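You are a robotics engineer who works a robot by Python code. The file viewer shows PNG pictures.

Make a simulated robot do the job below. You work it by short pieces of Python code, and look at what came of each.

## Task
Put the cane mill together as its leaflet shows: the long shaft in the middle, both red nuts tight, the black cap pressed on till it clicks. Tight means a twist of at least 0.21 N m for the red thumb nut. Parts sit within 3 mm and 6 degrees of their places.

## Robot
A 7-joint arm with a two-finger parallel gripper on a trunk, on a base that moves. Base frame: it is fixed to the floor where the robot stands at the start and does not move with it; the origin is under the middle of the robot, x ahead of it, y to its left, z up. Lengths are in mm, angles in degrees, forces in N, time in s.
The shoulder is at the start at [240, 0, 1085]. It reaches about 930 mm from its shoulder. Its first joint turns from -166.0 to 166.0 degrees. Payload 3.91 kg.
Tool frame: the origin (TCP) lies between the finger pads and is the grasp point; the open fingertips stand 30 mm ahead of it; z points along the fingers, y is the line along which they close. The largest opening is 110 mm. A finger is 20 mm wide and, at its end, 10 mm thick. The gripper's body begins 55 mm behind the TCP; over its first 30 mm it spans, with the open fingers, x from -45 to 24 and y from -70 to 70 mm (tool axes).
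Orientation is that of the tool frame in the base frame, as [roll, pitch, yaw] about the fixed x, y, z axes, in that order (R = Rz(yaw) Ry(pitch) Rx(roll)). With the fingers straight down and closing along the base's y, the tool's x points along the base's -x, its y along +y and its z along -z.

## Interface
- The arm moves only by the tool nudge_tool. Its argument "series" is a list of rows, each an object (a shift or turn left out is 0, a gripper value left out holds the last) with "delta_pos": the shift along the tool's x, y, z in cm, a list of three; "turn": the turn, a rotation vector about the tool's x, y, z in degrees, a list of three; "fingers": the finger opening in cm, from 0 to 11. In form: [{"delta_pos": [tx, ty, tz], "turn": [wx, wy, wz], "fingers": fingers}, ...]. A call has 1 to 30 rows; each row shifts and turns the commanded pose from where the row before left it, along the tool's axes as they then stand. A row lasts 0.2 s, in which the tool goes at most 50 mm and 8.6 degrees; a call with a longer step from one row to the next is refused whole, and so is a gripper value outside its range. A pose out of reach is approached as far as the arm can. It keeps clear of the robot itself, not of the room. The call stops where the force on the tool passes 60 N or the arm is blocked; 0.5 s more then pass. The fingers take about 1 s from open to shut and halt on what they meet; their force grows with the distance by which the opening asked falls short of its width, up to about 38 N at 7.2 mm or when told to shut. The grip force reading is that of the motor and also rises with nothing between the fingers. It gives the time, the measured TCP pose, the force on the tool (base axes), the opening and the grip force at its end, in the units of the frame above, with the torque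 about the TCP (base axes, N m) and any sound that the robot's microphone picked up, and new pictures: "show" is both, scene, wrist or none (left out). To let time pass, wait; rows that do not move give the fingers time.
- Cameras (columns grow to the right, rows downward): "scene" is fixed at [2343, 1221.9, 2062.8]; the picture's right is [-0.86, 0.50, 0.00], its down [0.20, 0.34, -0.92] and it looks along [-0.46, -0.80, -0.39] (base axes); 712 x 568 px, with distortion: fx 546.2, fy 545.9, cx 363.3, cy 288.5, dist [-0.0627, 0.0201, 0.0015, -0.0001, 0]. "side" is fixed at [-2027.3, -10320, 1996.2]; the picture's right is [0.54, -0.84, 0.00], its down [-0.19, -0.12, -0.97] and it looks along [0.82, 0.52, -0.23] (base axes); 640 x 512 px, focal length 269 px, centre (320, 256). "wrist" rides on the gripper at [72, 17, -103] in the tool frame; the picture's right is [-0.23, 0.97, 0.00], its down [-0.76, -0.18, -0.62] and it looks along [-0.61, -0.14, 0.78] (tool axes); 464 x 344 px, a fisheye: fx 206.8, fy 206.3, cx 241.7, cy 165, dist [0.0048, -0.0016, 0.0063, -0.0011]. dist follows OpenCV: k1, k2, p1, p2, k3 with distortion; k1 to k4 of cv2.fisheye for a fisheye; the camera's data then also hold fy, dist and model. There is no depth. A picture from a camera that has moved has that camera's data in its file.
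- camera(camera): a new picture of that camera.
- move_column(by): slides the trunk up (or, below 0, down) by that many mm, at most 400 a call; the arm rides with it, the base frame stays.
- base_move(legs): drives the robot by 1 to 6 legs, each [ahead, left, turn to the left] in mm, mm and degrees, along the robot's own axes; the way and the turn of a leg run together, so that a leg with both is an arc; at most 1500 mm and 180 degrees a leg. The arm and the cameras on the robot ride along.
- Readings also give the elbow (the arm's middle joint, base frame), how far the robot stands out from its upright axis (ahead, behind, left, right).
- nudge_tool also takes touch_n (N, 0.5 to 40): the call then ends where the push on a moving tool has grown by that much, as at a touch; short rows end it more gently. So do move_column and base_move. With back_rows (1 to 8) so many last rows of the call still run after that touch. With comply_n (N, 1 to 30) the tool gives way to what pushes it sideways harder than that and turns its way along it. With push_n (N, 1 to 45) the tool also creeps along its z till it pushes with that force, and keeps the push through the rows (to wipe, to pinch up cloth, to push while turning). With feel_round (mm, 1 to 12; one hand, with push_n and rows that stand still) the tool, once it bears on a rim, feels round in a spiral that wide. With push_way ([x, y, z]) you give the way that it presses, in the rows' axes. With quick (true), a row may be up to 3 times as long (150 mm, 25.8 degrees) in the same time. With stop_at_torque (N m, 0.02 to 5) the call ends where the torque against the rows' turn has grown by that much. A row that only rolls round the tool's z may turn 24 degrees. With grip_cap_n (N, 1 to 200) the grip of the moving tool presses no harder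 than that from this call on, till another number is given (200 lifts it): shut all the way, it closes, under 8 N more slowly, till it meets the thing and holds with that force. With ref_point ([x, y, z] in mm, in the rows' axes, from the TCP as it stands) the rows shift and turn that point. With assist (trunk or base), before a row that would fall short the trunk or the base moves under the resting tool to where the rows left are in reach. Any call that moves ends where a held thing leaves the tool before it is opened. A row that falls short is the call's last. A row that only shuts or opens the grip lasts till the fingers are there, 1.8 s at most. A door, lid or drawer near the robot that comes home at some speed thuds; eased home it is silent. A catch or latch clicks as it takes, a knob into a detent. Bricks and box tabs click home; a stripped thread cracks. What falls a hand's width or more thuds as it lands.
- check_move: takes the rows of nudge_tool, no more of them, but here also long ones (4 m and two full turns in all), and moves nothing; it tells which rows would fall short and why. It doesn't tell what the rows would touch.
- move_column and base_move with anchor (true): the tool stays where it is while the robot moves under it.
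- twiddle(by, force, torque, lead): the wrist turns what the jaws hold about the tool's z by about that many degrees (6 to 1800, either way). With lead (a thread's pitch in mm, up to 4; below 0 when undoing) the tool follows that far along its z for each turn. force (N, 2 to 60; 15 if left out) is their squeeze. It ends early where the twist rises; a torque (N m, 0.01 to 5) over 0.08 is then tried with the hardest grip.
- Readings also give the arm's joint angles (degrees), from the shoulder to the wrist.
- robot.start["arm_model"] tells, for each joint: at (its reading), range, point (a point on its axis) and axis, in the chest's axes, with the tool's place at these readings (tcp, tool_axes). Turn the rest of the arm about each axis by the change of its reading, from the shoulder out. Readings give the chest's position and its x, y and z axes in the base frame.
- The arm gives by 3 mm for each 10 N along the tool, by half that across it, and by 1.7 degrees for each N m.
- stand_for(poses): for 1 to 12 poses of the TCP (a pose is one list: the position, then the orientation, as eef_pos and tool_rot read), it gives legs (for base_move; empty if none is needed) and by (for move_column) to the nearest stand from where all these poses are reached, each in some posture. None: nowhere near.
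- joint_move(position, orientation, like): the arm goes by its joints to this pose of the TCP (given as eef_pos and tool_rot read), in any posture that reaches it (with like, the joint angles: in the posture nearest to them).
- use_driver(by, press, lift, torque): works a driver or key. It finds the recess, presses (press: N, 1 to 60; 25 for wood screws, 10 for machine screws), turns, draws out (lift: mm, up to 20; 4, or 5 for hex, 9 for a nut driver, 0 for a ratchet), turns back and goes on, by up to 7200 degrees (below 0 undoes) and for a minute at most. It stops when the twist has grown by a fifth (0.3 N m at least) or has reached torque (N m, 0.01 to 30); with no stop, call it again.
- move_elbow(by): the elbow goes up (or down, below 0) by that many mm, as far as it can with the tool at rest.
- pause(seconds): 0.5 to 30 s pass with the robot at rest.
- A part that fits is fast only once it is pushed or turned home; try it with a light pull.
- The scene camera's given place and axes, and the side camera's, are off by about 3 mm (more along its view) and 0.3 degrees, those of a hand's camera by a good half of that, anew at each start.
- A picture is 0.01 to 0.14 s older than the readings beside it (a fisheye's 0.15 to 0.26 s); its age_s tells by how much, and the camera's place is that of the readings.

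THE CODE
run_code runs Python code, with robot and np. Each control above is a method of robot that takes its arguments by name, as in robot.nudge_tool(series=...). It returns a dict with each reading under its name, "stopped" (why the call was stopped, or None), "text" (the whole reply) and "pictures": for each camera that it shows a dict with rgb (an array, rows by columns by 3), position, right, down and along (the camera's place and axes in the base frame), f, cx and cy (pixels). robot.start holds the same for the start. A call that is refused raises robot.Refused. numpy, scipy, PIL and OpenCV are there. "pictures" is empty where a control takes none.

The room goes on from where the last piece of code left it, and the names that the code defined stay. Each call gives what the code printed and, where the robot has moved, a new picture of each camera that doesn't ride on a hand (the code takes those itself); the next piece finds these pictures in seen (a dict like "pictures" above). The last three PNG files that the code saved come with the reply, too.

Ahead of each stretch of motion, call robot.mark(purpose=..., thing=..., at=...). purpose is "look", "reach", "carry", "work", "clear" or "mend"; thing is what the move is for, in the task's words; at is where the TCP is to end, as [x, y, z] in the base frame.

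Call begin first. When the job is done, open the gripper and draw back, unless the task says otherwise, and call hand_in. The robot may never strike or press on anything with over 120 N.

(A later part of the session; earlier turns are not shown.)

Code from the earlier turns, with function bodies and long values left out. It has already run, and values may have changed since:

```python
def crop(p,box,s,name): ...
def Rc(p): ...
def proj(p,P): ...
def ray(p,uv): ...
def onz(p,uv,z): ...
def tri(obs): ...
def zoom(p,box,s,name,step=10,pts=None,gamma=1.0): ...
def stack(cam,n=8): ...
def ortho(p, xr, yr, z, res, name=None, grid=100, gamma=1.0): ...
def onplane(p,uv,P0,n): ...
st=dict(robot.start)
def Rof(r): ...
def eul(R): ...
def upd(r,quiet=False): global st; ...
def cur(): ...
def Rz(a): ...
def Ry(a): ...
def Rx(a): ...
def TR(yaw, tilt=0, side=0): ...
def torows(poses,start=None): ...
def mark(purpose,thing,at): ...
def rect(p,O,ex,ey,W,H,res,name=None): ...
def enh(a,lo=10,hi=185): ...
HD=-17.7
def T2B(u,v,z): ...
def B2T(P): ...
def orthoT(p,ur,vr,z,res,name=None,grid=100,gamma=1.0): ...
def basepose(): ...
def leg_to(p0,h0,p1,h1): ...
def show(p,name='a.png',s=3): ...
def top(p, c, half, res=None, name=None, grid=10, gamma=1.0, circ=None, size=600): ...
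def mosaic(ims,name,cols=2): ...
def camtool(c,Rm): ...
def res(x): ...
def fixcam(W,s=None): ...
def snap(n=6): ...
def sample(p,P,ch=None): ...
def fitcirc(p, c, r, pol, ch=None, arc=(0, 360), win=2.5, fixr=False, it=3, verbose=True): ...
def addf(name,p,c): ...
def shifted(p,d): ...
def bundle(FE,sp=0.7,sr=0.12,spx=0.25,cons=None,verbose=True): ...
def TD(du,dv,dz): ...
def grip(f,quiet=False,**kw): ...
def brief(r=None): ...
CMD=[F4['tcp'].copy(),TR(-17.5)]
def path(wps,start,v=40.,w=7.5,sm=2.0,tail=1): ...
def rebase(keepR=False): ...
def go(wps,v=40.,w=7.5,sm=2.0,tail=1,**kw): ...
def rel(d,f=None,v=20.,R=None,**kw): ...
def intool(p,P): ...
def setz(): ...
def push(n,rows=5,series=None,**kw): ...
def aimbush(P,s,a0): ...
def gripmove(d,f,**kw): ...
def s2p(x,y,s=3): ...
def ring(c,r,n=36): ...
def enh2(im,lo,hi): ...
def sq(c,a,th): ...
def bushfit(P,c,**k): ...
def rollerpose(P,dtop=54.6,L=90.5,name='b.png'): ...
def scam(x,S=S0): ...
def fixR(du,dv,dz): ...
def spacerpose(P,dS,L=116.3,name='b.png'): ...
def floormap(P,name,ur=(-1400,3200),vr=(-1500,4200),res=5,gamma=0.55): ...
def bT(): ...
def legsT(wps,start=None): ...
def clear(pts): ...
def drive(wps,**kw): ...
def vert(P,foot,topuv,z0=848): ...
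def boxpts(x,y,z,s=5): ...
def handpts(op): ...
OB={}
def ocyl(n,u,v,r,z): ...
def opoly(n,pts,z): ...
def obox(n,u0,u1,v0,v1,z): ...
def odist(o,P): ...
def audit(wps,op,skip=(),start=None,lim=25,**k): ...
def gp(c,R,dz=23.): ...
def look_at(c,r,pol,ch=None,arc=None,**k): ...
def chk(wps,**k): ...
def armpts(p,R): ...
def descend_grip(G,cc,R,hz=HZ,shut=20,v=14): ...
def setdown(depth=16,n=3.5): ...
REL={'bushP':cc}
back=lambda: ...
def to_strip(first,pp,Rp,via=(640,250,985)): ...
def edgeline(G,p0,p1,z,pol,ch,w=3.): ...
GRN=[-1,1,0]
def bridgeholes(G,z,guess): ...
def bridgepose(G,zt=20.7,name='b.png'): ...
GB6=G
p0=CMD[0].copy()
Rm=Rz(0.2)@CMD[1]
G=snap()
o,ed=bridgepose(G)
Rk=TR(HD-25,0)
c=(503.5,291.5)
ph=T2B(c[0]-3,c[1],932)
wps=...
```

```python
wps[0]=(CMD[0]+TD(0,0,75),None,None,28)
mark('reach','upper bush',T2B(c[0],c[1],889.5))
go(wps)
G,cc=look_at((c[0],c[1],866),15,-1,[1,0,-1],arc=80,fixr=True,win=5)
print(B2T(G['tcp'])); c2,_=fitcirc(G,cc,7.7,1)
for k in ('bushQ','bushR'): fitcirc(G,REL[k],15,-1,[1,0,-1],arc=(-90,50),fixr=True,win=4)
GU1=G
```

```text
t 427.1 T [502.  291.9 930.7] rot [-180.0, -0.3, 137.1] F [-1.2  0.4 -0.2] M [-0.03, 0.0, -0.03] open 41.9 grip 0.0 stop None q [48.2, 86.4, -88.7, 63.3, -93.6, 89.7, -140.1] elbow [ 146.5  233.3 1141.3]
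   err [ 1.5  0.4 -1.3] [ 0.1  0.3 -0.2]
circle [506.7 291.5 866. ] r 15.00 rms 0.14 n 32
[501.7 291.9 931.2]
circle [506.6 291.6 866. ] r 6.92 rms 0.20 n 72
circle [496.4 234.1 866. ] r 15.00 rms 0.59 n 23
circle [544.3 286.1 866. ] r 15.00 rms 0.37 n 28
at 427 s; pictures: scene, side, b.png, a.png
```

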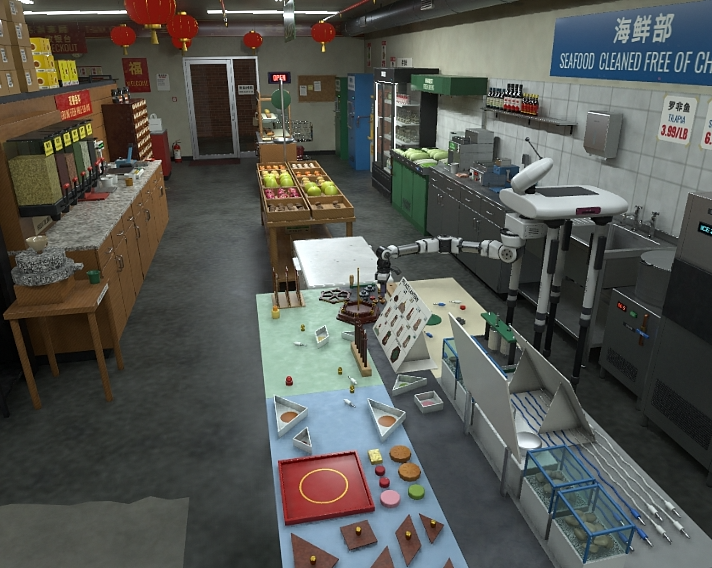

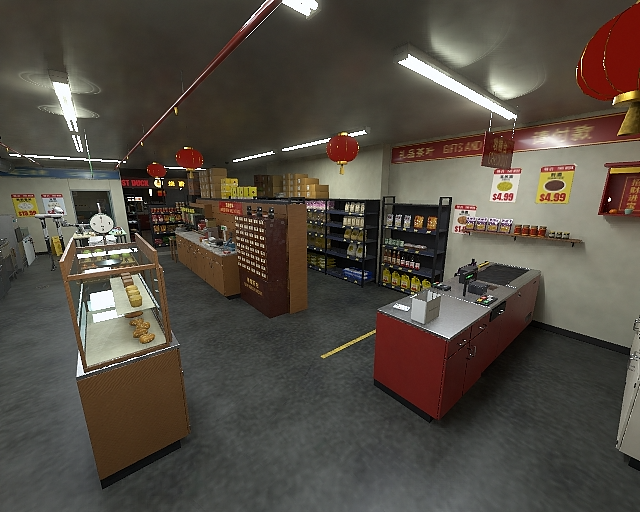

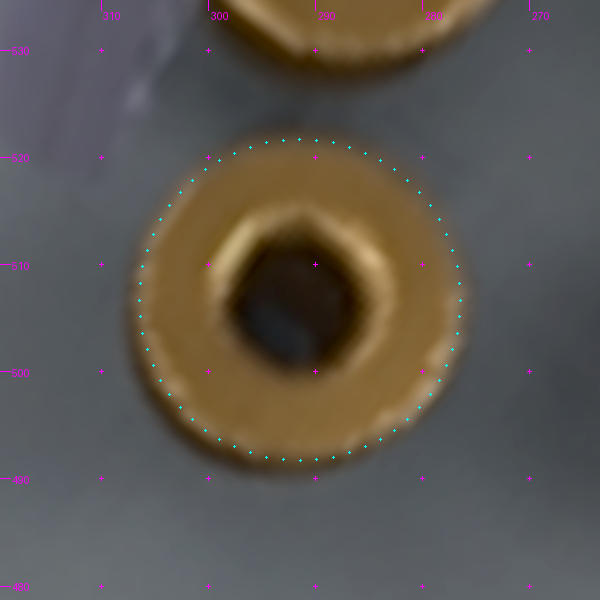

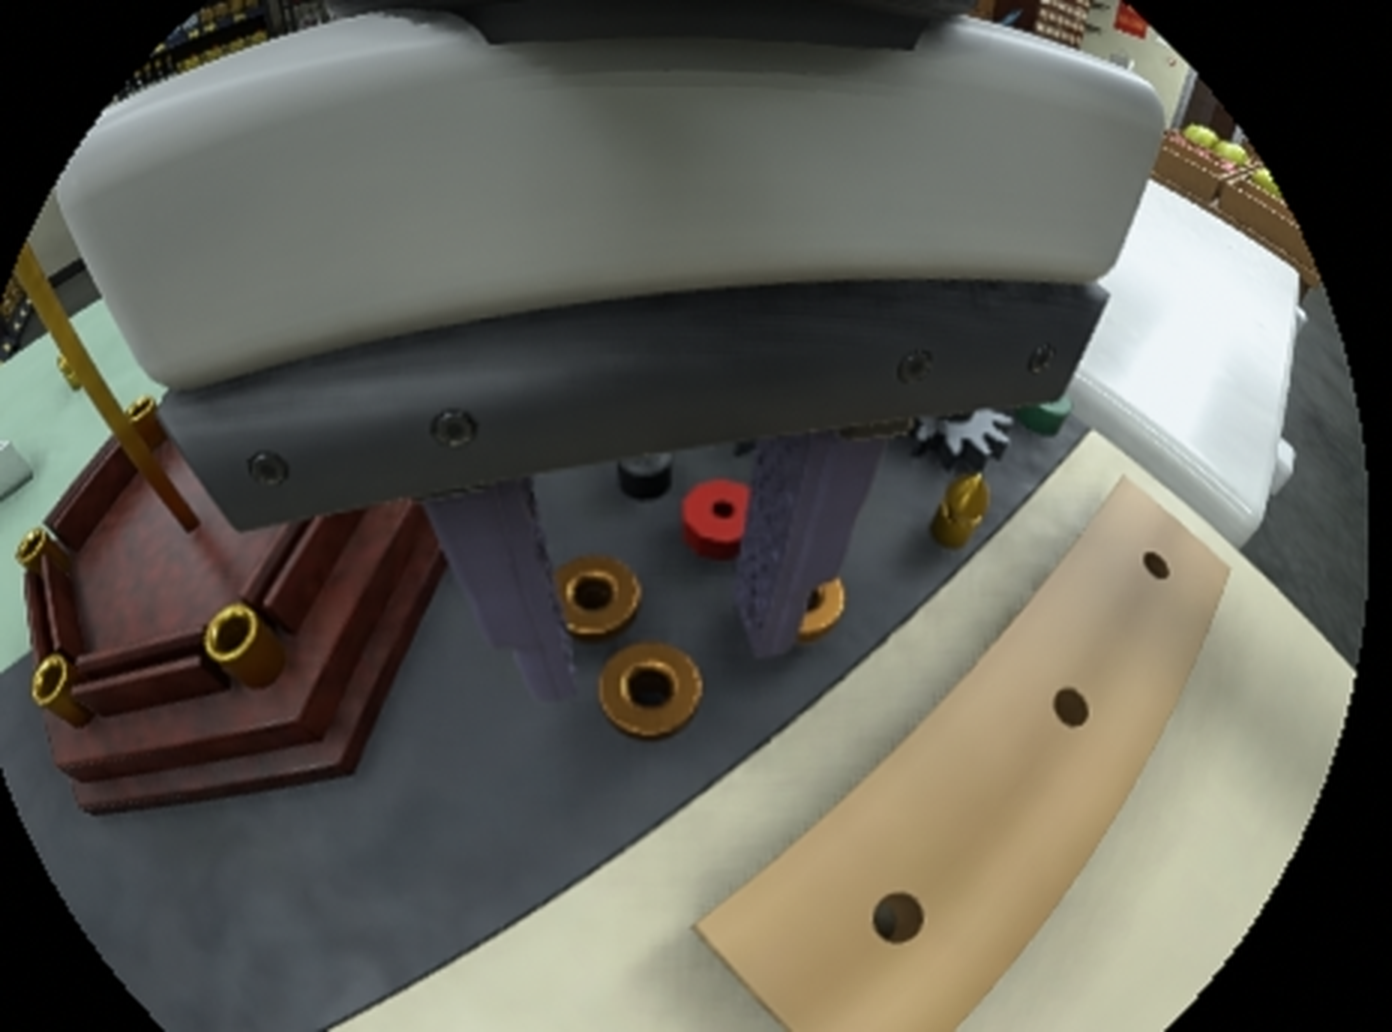

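```python
CMD[0]=G['tcp'].copy()
go([(T2B(505.5,291.8,905),Rk,None,16),(T2B(505.5,291.8,892),Rk,None,8)],tail=1)
G=snap(); show(G); print(B2T(G['tcp'])); GU2=G
def bushtool(G,pol=-1,a0=None):
    t=B2T(G['tcp']); cam=B2T(G['position']); a0=np.degrees(np.arctan2(t[1]-cam[1],t[0]-cam[0]))
    for dz in (22,24,26):
        c,r=fitcirc(G,t+[0,0,-dz],15,pol,[1,0,-1],arc=(a0-95,a0+95),win=3,verbose=False); print(dz,np.round(c,1),round(r,2),np.round(intool(G,T2B(*c)),1))
bushtool(G)
for z in (866,868,870):
    print(z,[np.round(fitcirc(p,(506,291.7,z),15,-1,[1,0,-1],arc=(-100,50),win=3,fixr=True,verbose=False)[0],1) for p in (GU1,GU2)])
```

```text
t 428.5 T [505.8 290.9 892.3] rot [-180.0, -0.2, 137.1] F [-0.   0.1  0. ] M [-0.01, -0.02, -0.02] open 41.9 grip 0.0 stop None q [47.1, 83.7, -90.5, 60.8, -95.1, 86.7, -141.2] elbow [ 150.7  241.6 1121.2]
   err [ 0.3 -0.9  0.3] [ 0.1  0.2 -0.2]
[505.4 291.  893.1]
22 [504.2 291.9 871.1] 14.53 [ 1.4  0.3 22. ]
24 [505.1 291.2 869.1] 14.77 [ 0.3  0.1 24. ]
26 [506.  290.5 867.1] 15.01 [-0.8 -0.2 26. ]
866 [array([506.7, 291.5, 866. ]), array([506.6, 290.1, 866. ])]
868 [array([505.8, 292.2, 868. ]), array([505.5, 290.9, 868. ])]
870 [array([504.9, 292.8, 870. ]), array([504.3, 291.7, 870. ])]
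at 429 s; pictures: scene, side, a.png
```

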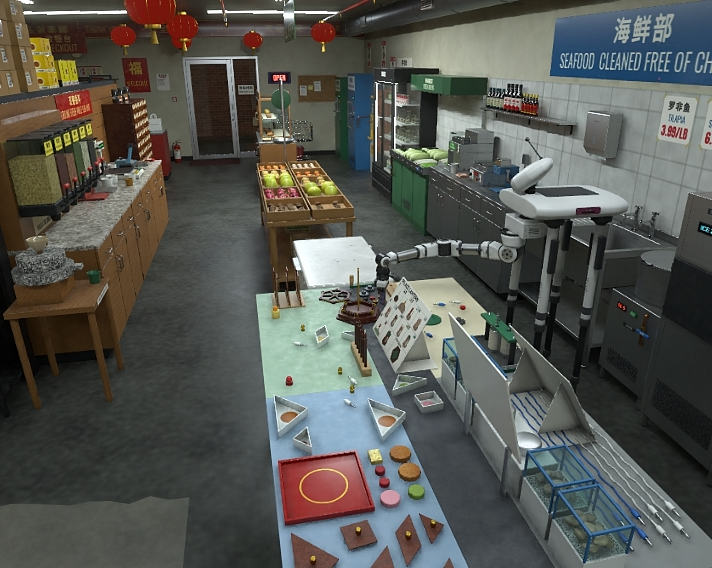

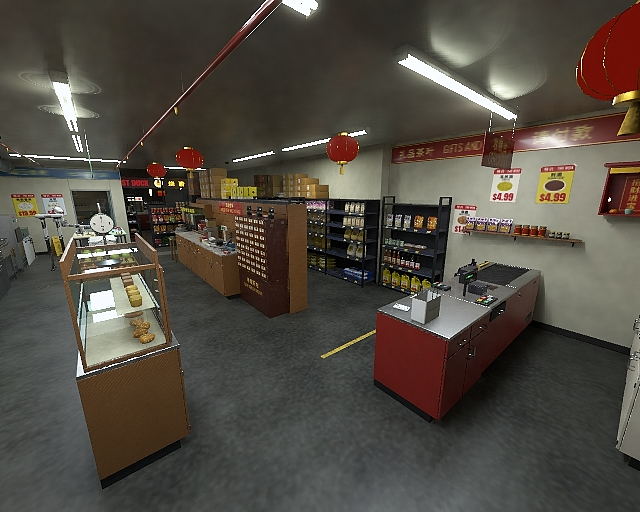

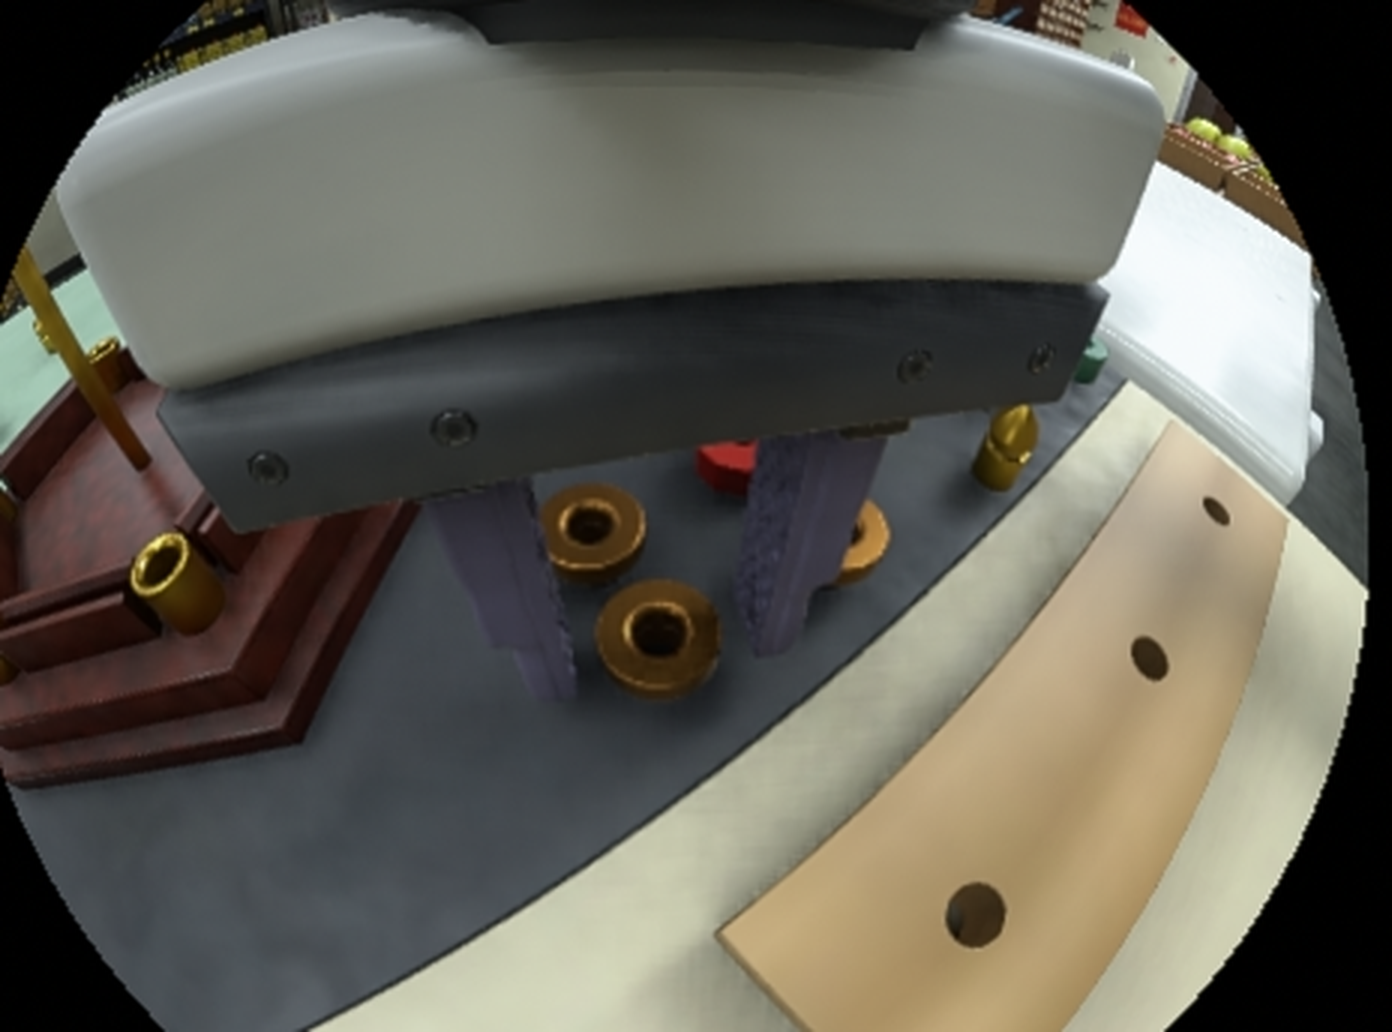

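```python
gripmove((0,0,-2),20)
G=snap(); GU3=G; print(B2T(G['tcp'])); bushtool(G)
if 25<st['opening']<31:
    del OB['bushP']
    CMD[0]=G['tcp'].copy()
    Rm=TR(HD-15,0)
    wps=[(CMD[0]+TD(0,0,45),None,None,25),(T2B(420,390,1010),None),(T2B(260,680,1130),TR(HD-20,0)),(T2B(170,910,1140),Rm),(T2B(166,950,1122),Rm,None,16)]
    audit(wps,28); chk(wps)
    mark('carry','upper bush',T2B(165.4,950,1031.5))
    go(wps)
    G=snap(); show(G); GU4=G; print(B2T(G['tcp'])); bushtool(G)
```

```text
t 430.0 T [504.6 291.4 889.9] rot [-179.9, -0.1, 137.6] F [-0.4  0.2  2.3] M [0.02, 0.01, -0.03] open 28.9 grip 34.3 stop None q [47.1, 83.5, -90.6, 60.9, -95.2, 86.5, -141.6] elbow [ 151.   241.  1124.5]
[504.4 291.  890.9]
22 [505.1 290.9 868.9] 14.75 [-0.7  0.2 22. ]
24 [506.  290.2 866.9] 14.99 [-1.9 -0.  24. ]
26 [507.  289.5 864.9] 15.23 [-3.  -0.3 26. ]
rows 27 max stretch 654 {('bushQ', 'hand'): (17, 0), ('bushR', 'hand'): (11, 0)}
in reach
t 435.6 T [ 168.2  948.3 1121. ] rot [-179.9, -0.3, 147.0] F [ 0.8 -0.8 -0.9] M [-0.02, 0.0, 0.0] open 28.9 grip 34.1 stop None q [-13.6, 107.7, -84.7, 86.1, -72.2, 96.2, -63.6] elbow [ 206.9  593.3 1277.8]
   err [ 2.2 -1.7 -1. ] [-0.   0.3 -0.3]
[ 168.4  947.8 1122.1]
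22 [ 168.4  948.1 1100.1] 14.77 [-0.   0.3 22. ]
24 [ 169.4  947.5 1098.1] 15.0 [-1.2  0.1 24. ]
26 [ 170.5  947.  1096.1] 15.23 [-2.4 -0.2 26. ]
at 436 s; pictures: scene, side, a.png
```

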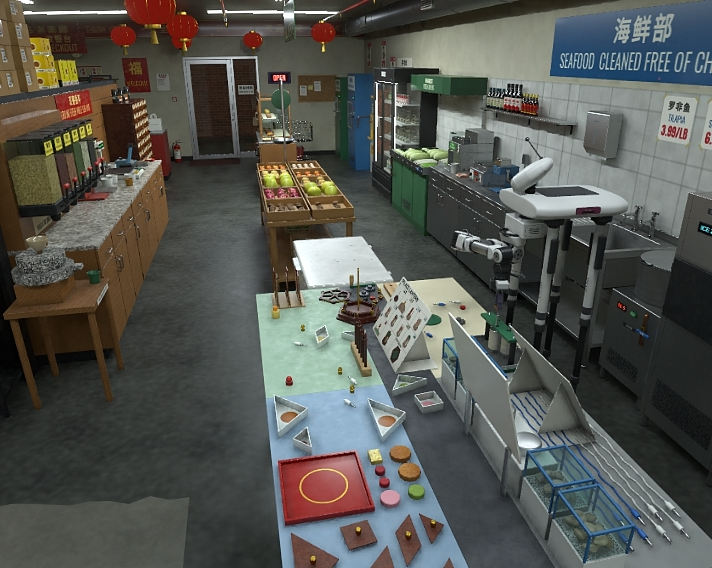

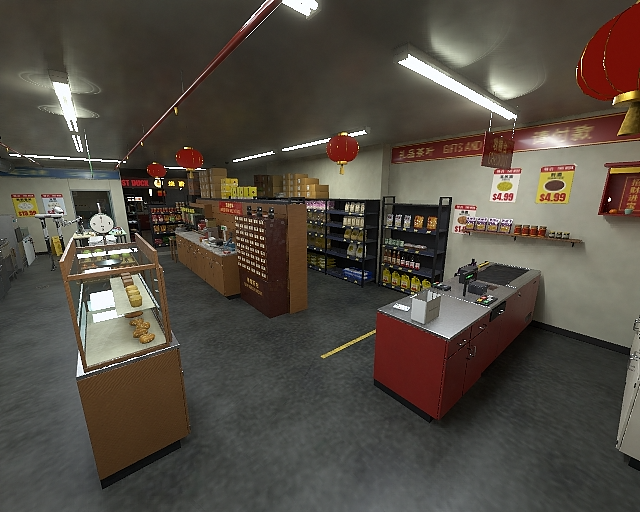

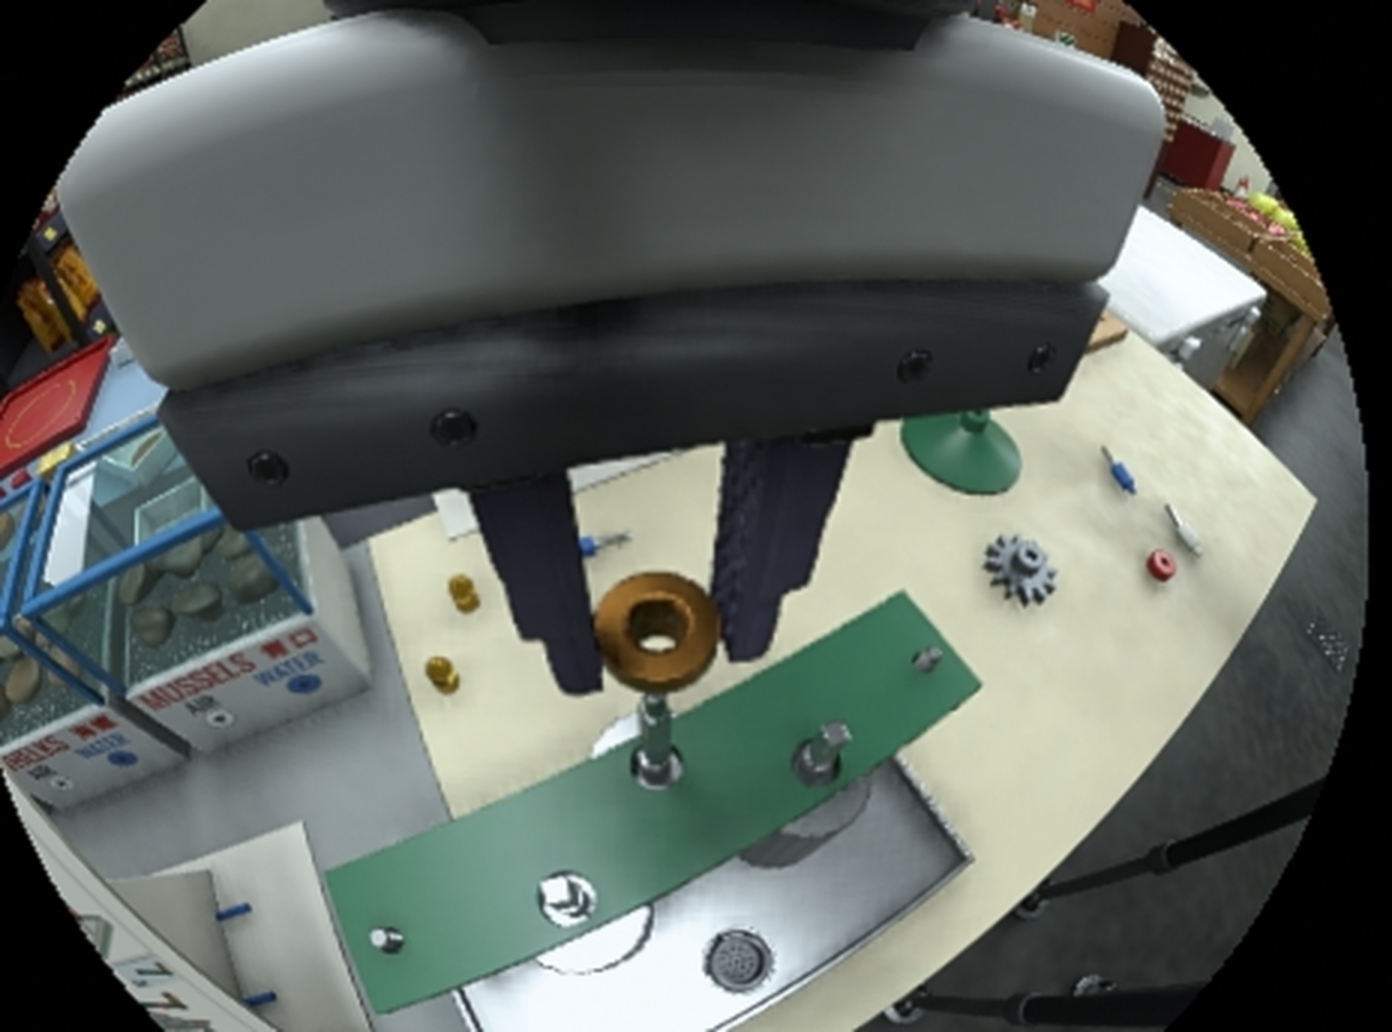

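```python
HM=[fitcirc(G,(c[0],c[1],1000),9.85,1,GRN,win=2.5,fixr=True)[0] for c in ((165.3,949.9),(134.2,1001.7),(136.2,897.8))]
mosaic([top(G,(166,950,1000),16,gamma=0.8,circ=[(HM[0][0],HM[0][1],9.85)],size=450),top(G,(166,950,1054),16,gamma=0.8,size=450),top(G,(166,950,1065),16,gamma=0.8,size=450),
 top(G,(134,1001,1032),16,gamma=0.8,size=450),top(G,(136,898,1032),16,gamma=0.8,size=450),top(GB6,(166,950,1065),16,gamma=0.6,size=450),
 top(G,(144,1067.7,1011.5),16,gamma=0.8,size=450),top(G,(146.3,832.2,1011.5),16,gamma=0.8,size=450),top(GB6,(166,950,1054),16,gamma=0.6,size=450)],'b.png',cols=3)
```

```text
circle [ 166.8  949.5 1000. ] r 9.85 rms 0.32 n 62
circle [ 135.8 1001.3 1000. ] r 9.85 rms 0.47 n 72
circle [ 137.8  897.1 1000. ] r 9.85 rms 0.22 n 62
at 436 s; pictures: b.png
```

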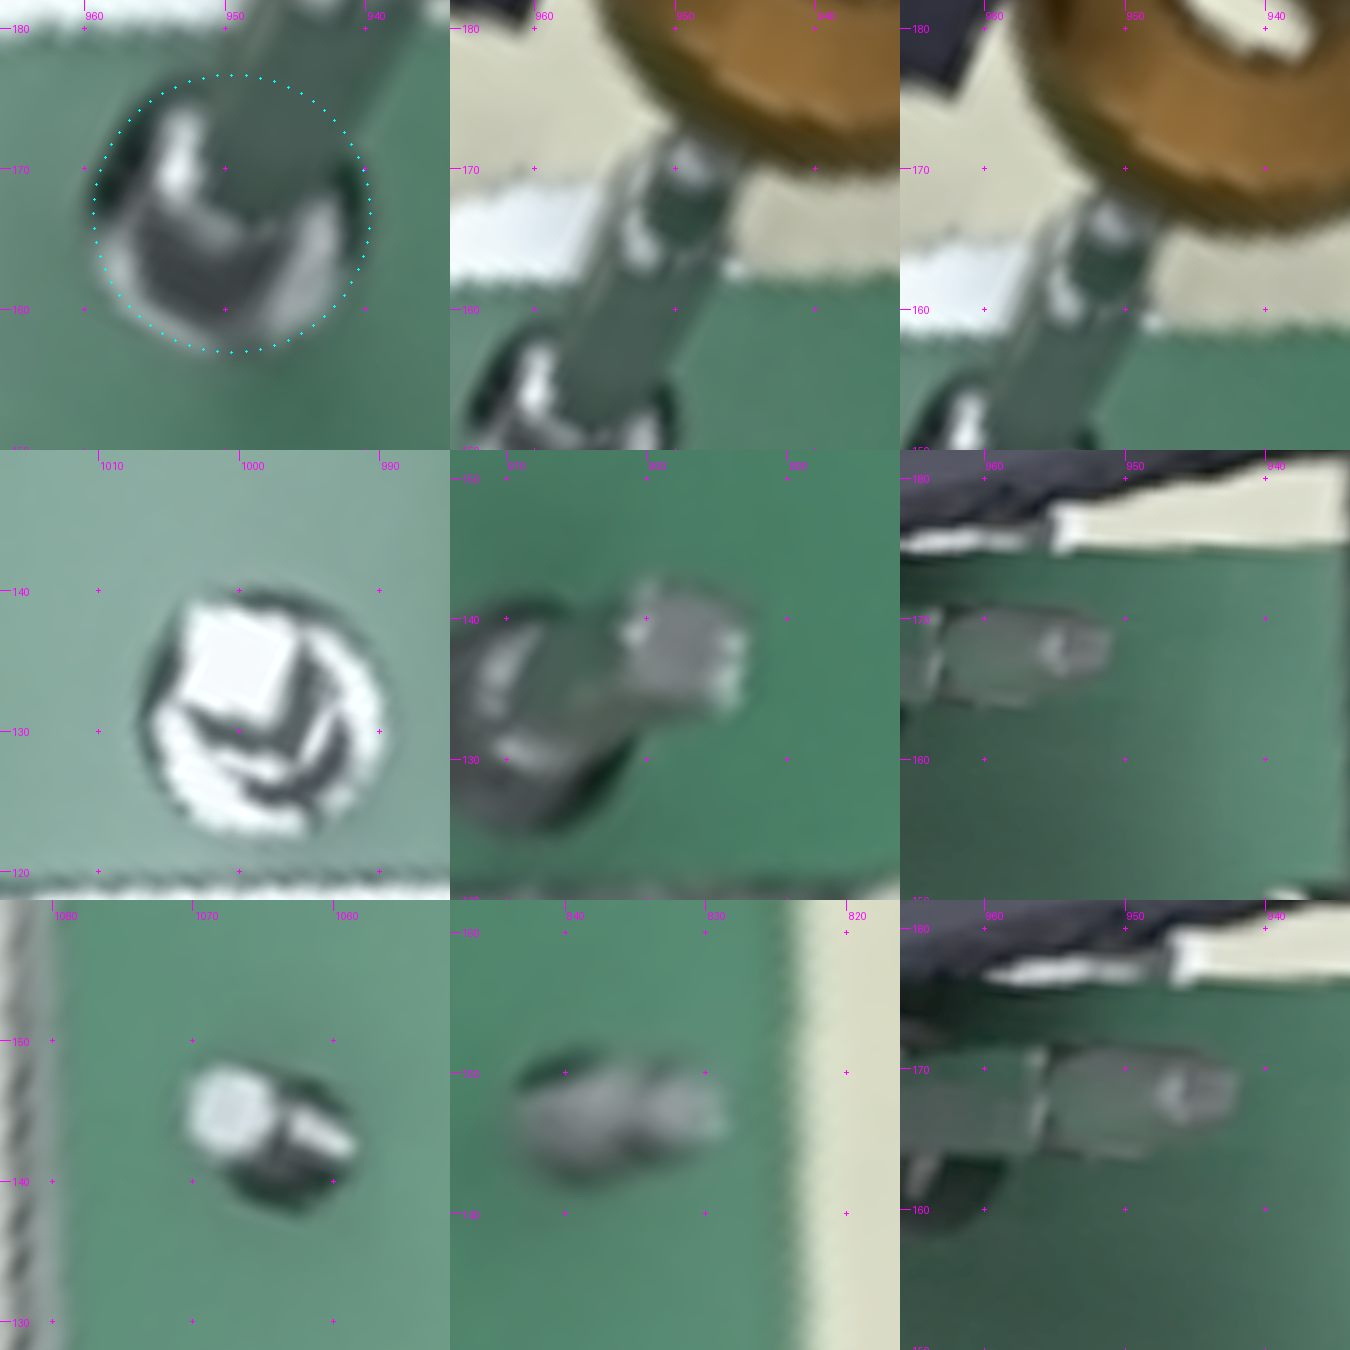

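```python
CMD[0]=G['tcp'].copy(); p0=CMD[0].copy()
r=go([(p0+TD(-1.1,1.9,-12),None,None,4),(p0+TD(-1.2,1.9,-40),None,None,4.5),(p0+TD(-2.3,1.9,-64),None,None,4.5)],sm=0,tail=1,touch_n=8)
G=snap(); show(G); GU5=G; print(B2T(G['tcp'])); bushtool(G)
HM=[fitcirc(G,(c[0],c[1],1000),9.85,1,GRN,win=2.5,fixr=True)[0] for c in ((134.2,1001.7),(136.2,897.8))]
```

```text
t 439.4 T [ 163.9  953.  1057.4] rot [-179.8, -0.3, 147.0] F [ 0.9 -1.   0.1] M [-0.01, -0.03, 0.0] open 28.9 grip 34.5 stop None q [-13.6, 103.2, -89.0, 89.5, -76.4, 91.1, -61.8] elbow [ 212.1  597.5 1245.8]
   err [-2.2  3.3 -0.7] [-0.1  0.3 -0.3]
[ 163.9  952.5 1057.7]
22 [ 164.   952.6 1035.7] 14.76 [-0.2  0.2 22. ]
24 [ 165.   952.  1033.7] 14.99 [-1.3 -0.  24. ]
26 [ 166.1  951.5 1031.7] 15.22 [-2.5 -0.3 26. ]
circle [ 135.2 1001.5 1000. ] r 9.85 rms 0.41 n 68
circle [ 137.   896.4 1000. ] r 9.85 rms 0.25 n 60
at 439 s; pictures: scene, side, a.png
```

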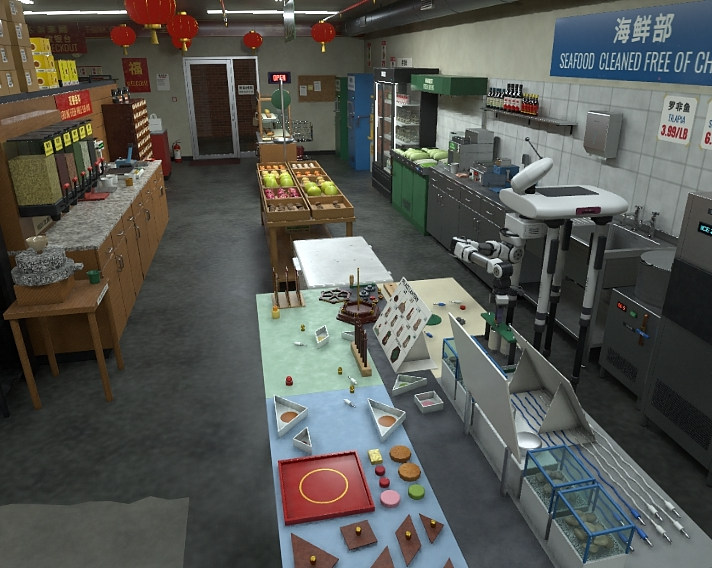

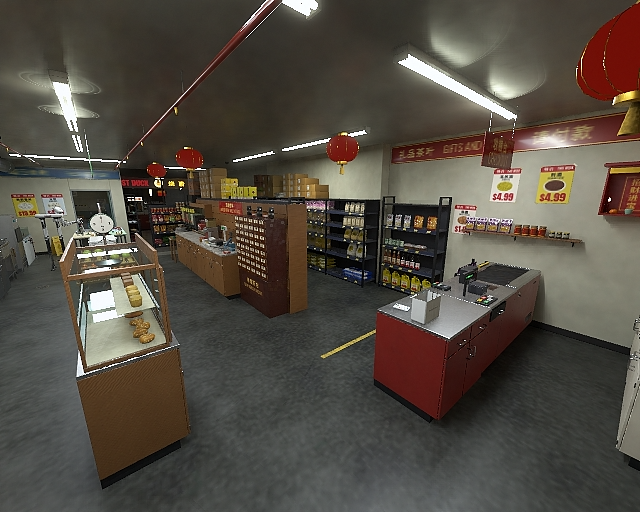

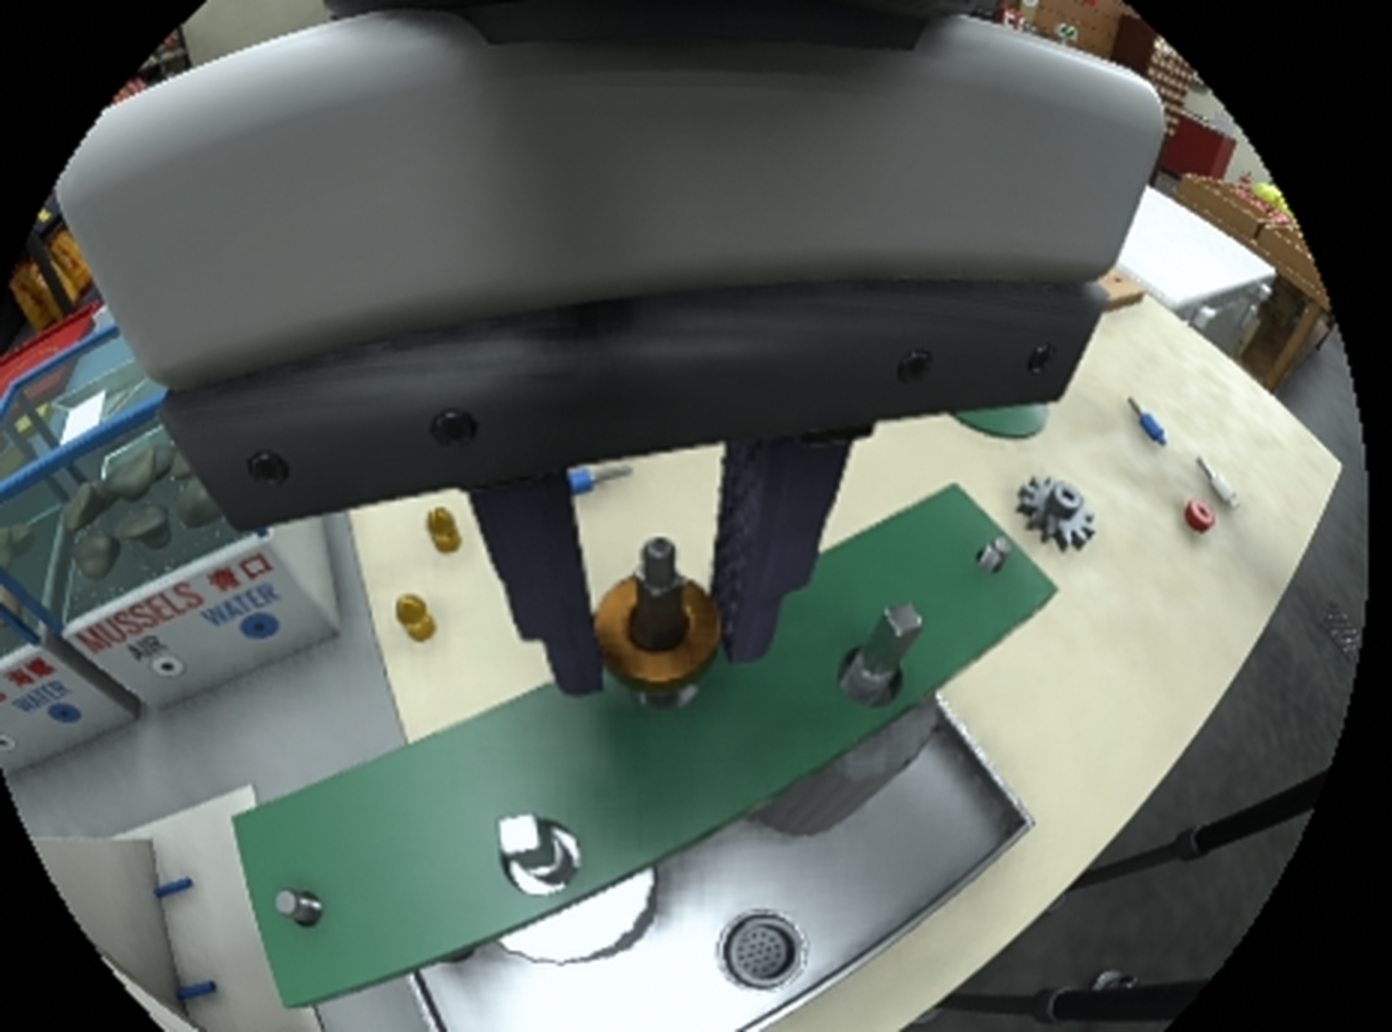

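```python
p0=CMD[0].copy()
r=go([(p0+TD(1.1,-2.6,-4),None,None,2.5),(p0+TD(1.1,-2.6,-11),None,None,3)],sm=0,tail=1,touch_n=8)
G=snap(); show(G); GU6=G; print(B2T(G['tcp']))
def bushc(G,dz=24.):
    t=B2T(G['tcp']); cam=B2T(G['position']); a0=np.degrees(np.arctan2(t[1]-cam[1],t[0]-cam[0]))
    c,r=fitcirc(G,t+[0,0,-dz],15,-1,[1,0,-1],arc=(a0-95,a0+95),win=3,verbose=False); print('bush',np.round(c,1),round(r,2),np.round(intool(G,T2B(*c)),1)); return c
def holes(G,which='LR'):
    D={'M':(166,949.6),'L':(135,1001.5),'R':(137,897.2)}
    return {k:fitcirc(G,(D[k][0],D[k][1],1000),9.85,1,GRN,win=2.5,fixr=True)[0] for k in which}
bushc(G); H=holes(G); print((H['L']+H['R'])/2+[30,0.45,0])
```

```text
t 440.8 T [ 165.6  951.2 1046.4] rot [-179.9, -0.3, 147.0] F [ 0.5  0.7 -0.7] M [0.02, -0.01, 0.01] open 28.9 grip 34.0 stop None q [-13.1, 102.5, -89.6, 90.4, -77.2, 90.2, -61.6] elbow [ 214.6  592.  1244.2]
   err [-1.6  4.1 -0.7] [-0.   0.3 -0.3]
[ 164.8  950.1 1047.5]
bush [ 166.   949.6 1023.5] 14.93 [-1.4 -0.1 24. ]
circle [ 134.7 1001.7 1000. ] r 9.85 rms 0.36 n 67
circle [ 136.4  897.4 1000. ] r 9.85 rms 0.16 n 59
[ 165.5  950.  1000. ]
at 441 s; pictures: scene, side, a.png
```

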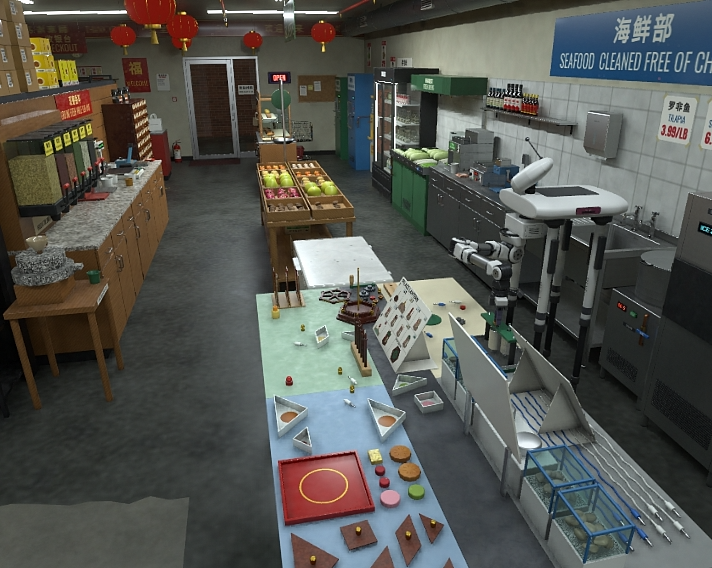

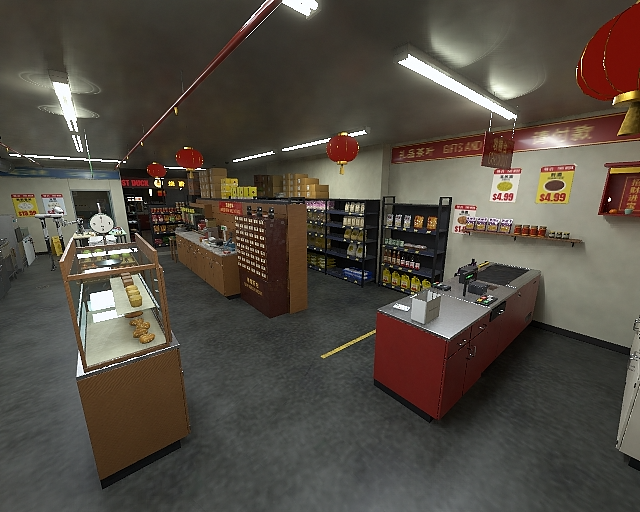

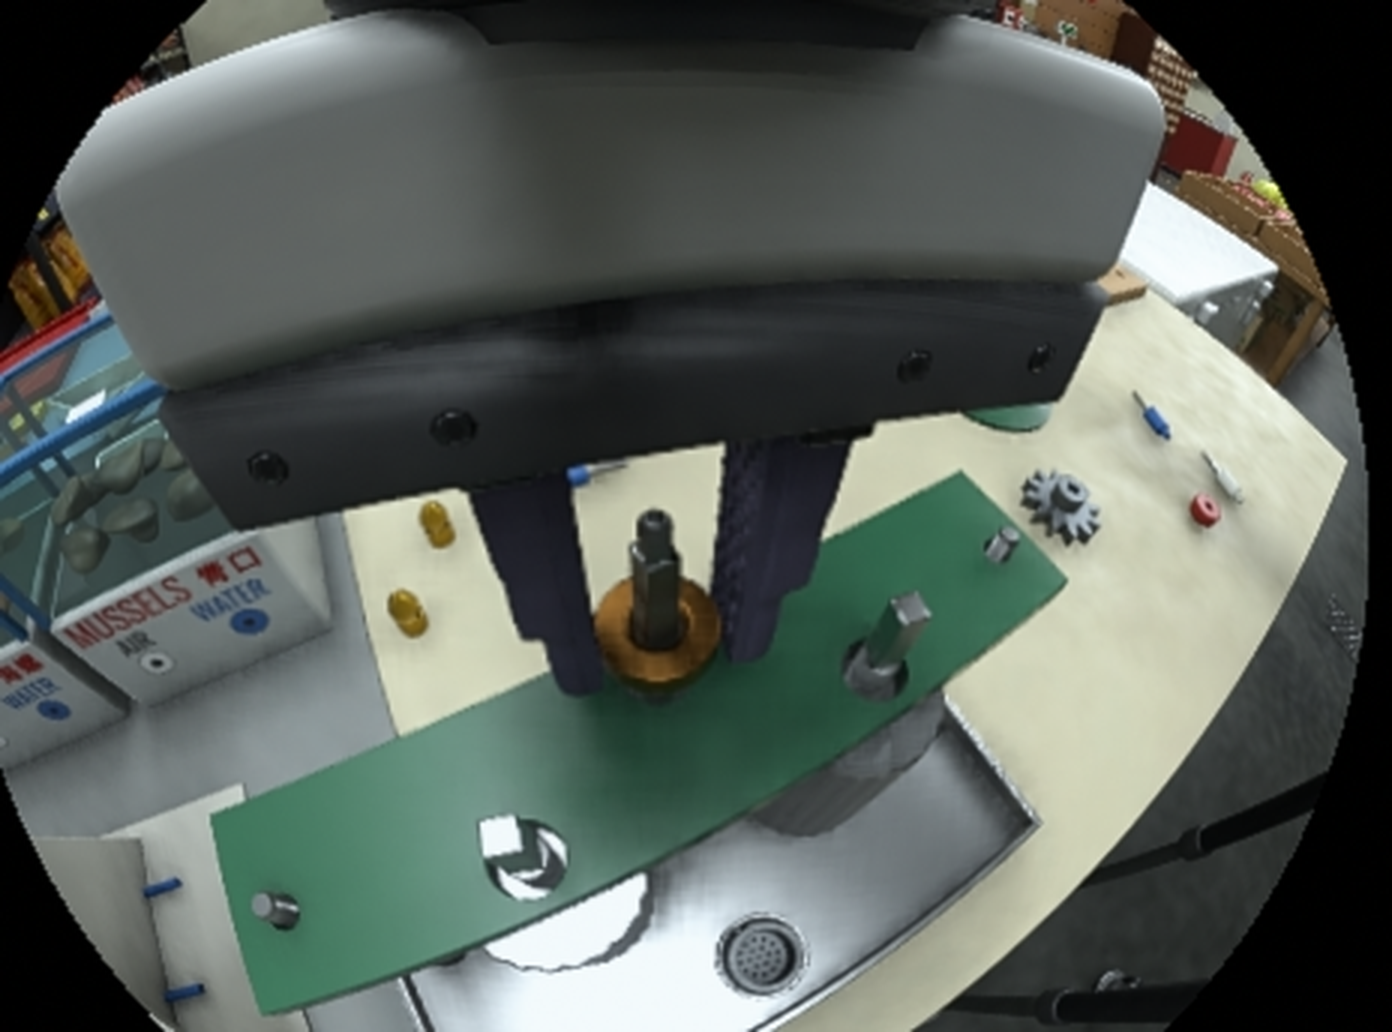

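```python
p0=CMD[0].copy()
r=go([(p0+TD(-0.3,0.2,-21),None,None,3)],sm=0,tail=1,touch_n=12)
G=snap(); show(G); GU7=G; print(B2T(G['tcp'])); bushc(G)
```

```text
>> stopped in row 9: the force on the tool changed by as much as was asked; the commanded pose now lies on the row's line, as far along as the tool got
STOPPED stopped in row 9: the force on the tool changed by as much as was asked; the commanded pose now lies on the row's line, as far along as the tool got
t 443.2 T [ 164.9  951.2 1033. ] rot [-180.0, -0.3, 147.0] F [0.2 0.8 0.8] M [0.01, 0.01, -0.02] open 28.9 grip 34.1 stop stopped in row 9: the force on the tool changed by as much as was asked; the commanded pose now lies on the row's line, as far along as the tool got q [-13.0, 101.5, -90.6, 90.9, -78.2, 89.1, -61.4] elbow [ 215.9  591.  1234.4]
   err [-2.   3.9  6.9] [ 0.1  0.3 -0.3]
[ 165.5  950.4 1032.6]
bush [ 166.7  949.9 1008.6] 14.92 [-1.5 -0.1 24. ]
at 443 s; pictures: scene, side, a.png
```

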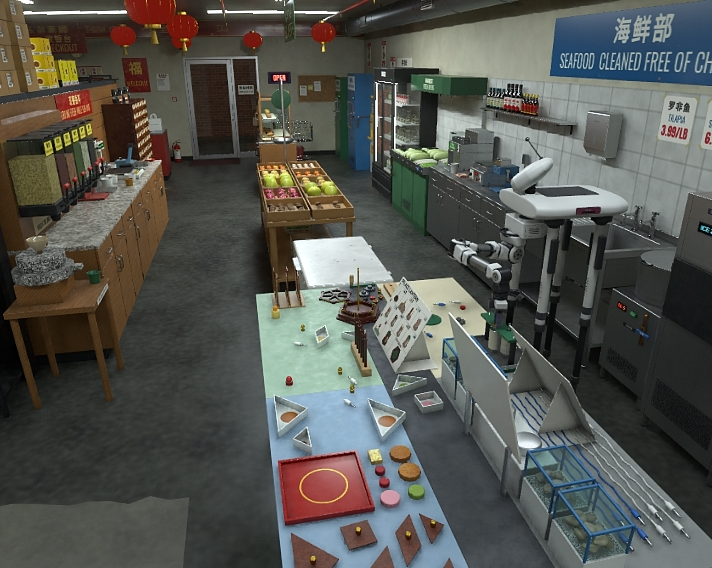

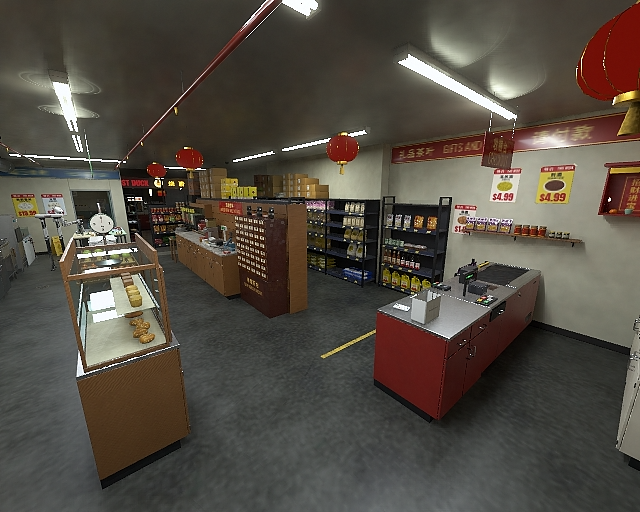

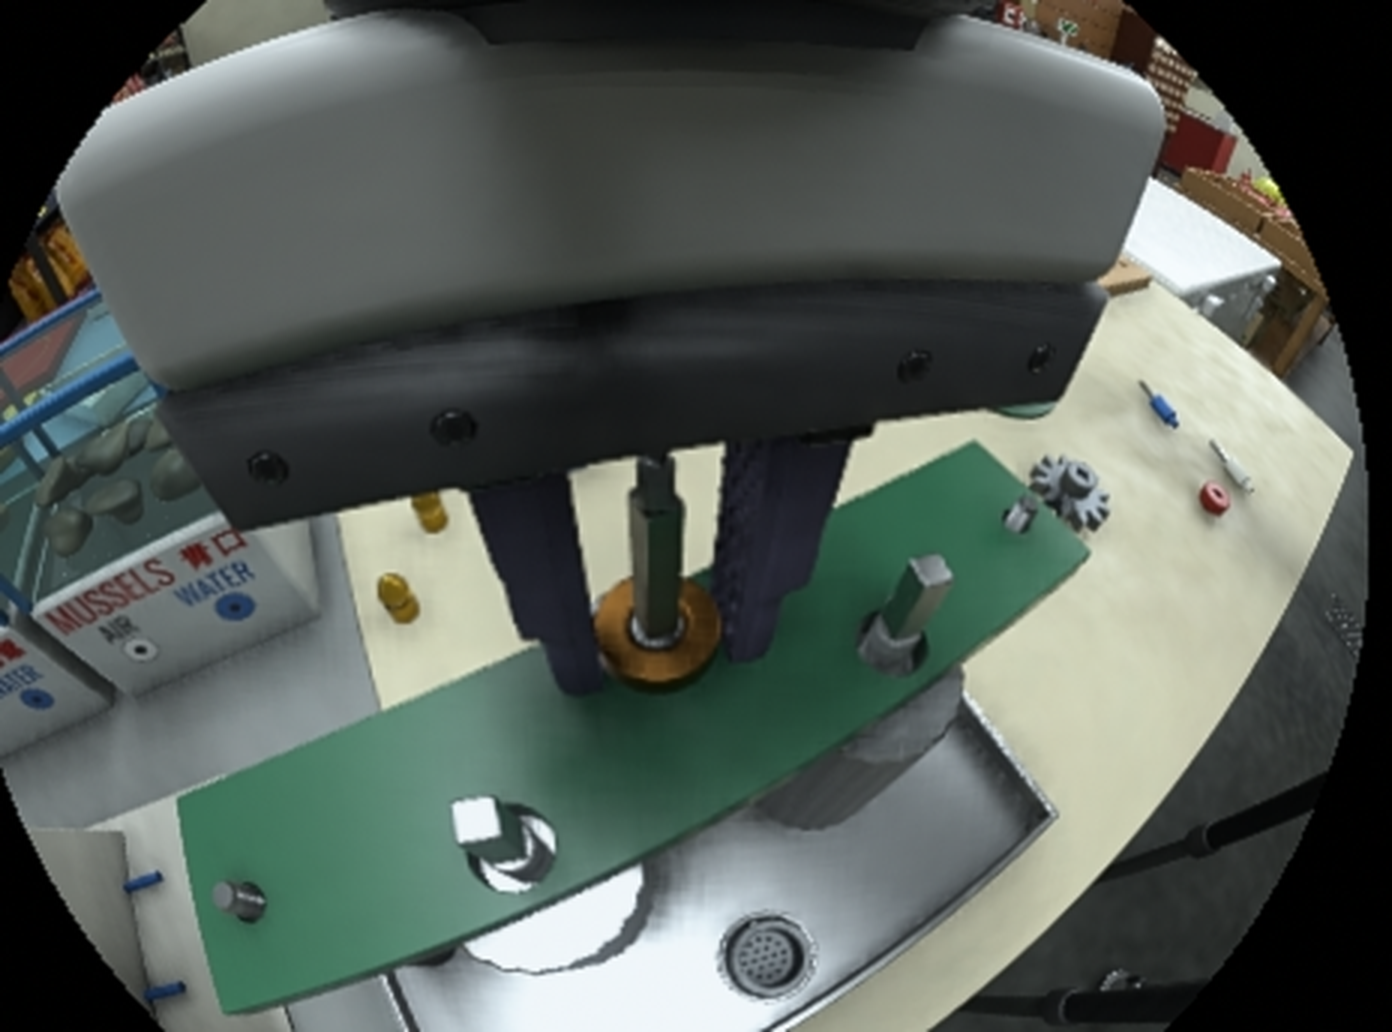

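```python
CMD[0]=G['tcp'].copy()
mark('clear','upper bush',T2B(170,930,1115))
grip(42,quiet=True)
G=snap(); GU8=G
ocyl('bushM',166,950,15,1009); ocyl('shaftM',166,950,6,1063)
CMD[0]=G['tcp'].copy()
c=(501.3,233.3)
Rk=TR(HD-25,0)
ph=T2B(c[0]-1,c[1],925)
wps=[(CMD[0]+TD(0,0,70),None,None,28),(T2B(178,915,1120),None),(T2B(255,690,1105),None),(T2B(410,380,1010),Rk),(ph+TD(-20,25,35),Rk),(ph,Rk,None,22)]
audit(wps,42); chk(wps+[(T2B(c[0],c[1],889.5),Rk)])
mark('reach','upper bush',T2B(c[0],c[1],891))
go(wps)
G,cc=look_at((c[0],c[1],867.5),15,-1,[1,0,-1],arc=80,fixr=True,win=5)
print(B2T(G['tcp'])); c2,_=fitcirc(G,cc,7.,1); GQ1=G
```

```text
rows 28 max stretch 668 {('shaftM', 'hand'): (13, 2), ('shaftR', 'hand'): (13, 0), ('bridge', 'hand'): (10, 0), ('bushM', 'hand'): (6, 0)}
in reach
t 450.0 T [496.4 231.1 921.2] rot [180.0, -0.5, 137.4] F [-0.4  0.2  0.1] M [-0.01, -0.01, -0.03] open 41.9 grip 0.1 stop None q [50.3, 86.8, -91.0, 57.2, -91.9, 87.8, -148.5] elbow [ 137.5  223.6 1140.5]
   err [-3.9 -2.2 -3.8] [0.2 0.5 0.1]
circle [501.5 231.8 867.5] r 15.00 rms 0.14 n 32
[495.5 231.4 921.4]
circle [501.6 232.2 867.5] r 6.77 rms 0.19 n 72
at 450 s; pictures: scene, side, b.png, a.png
```

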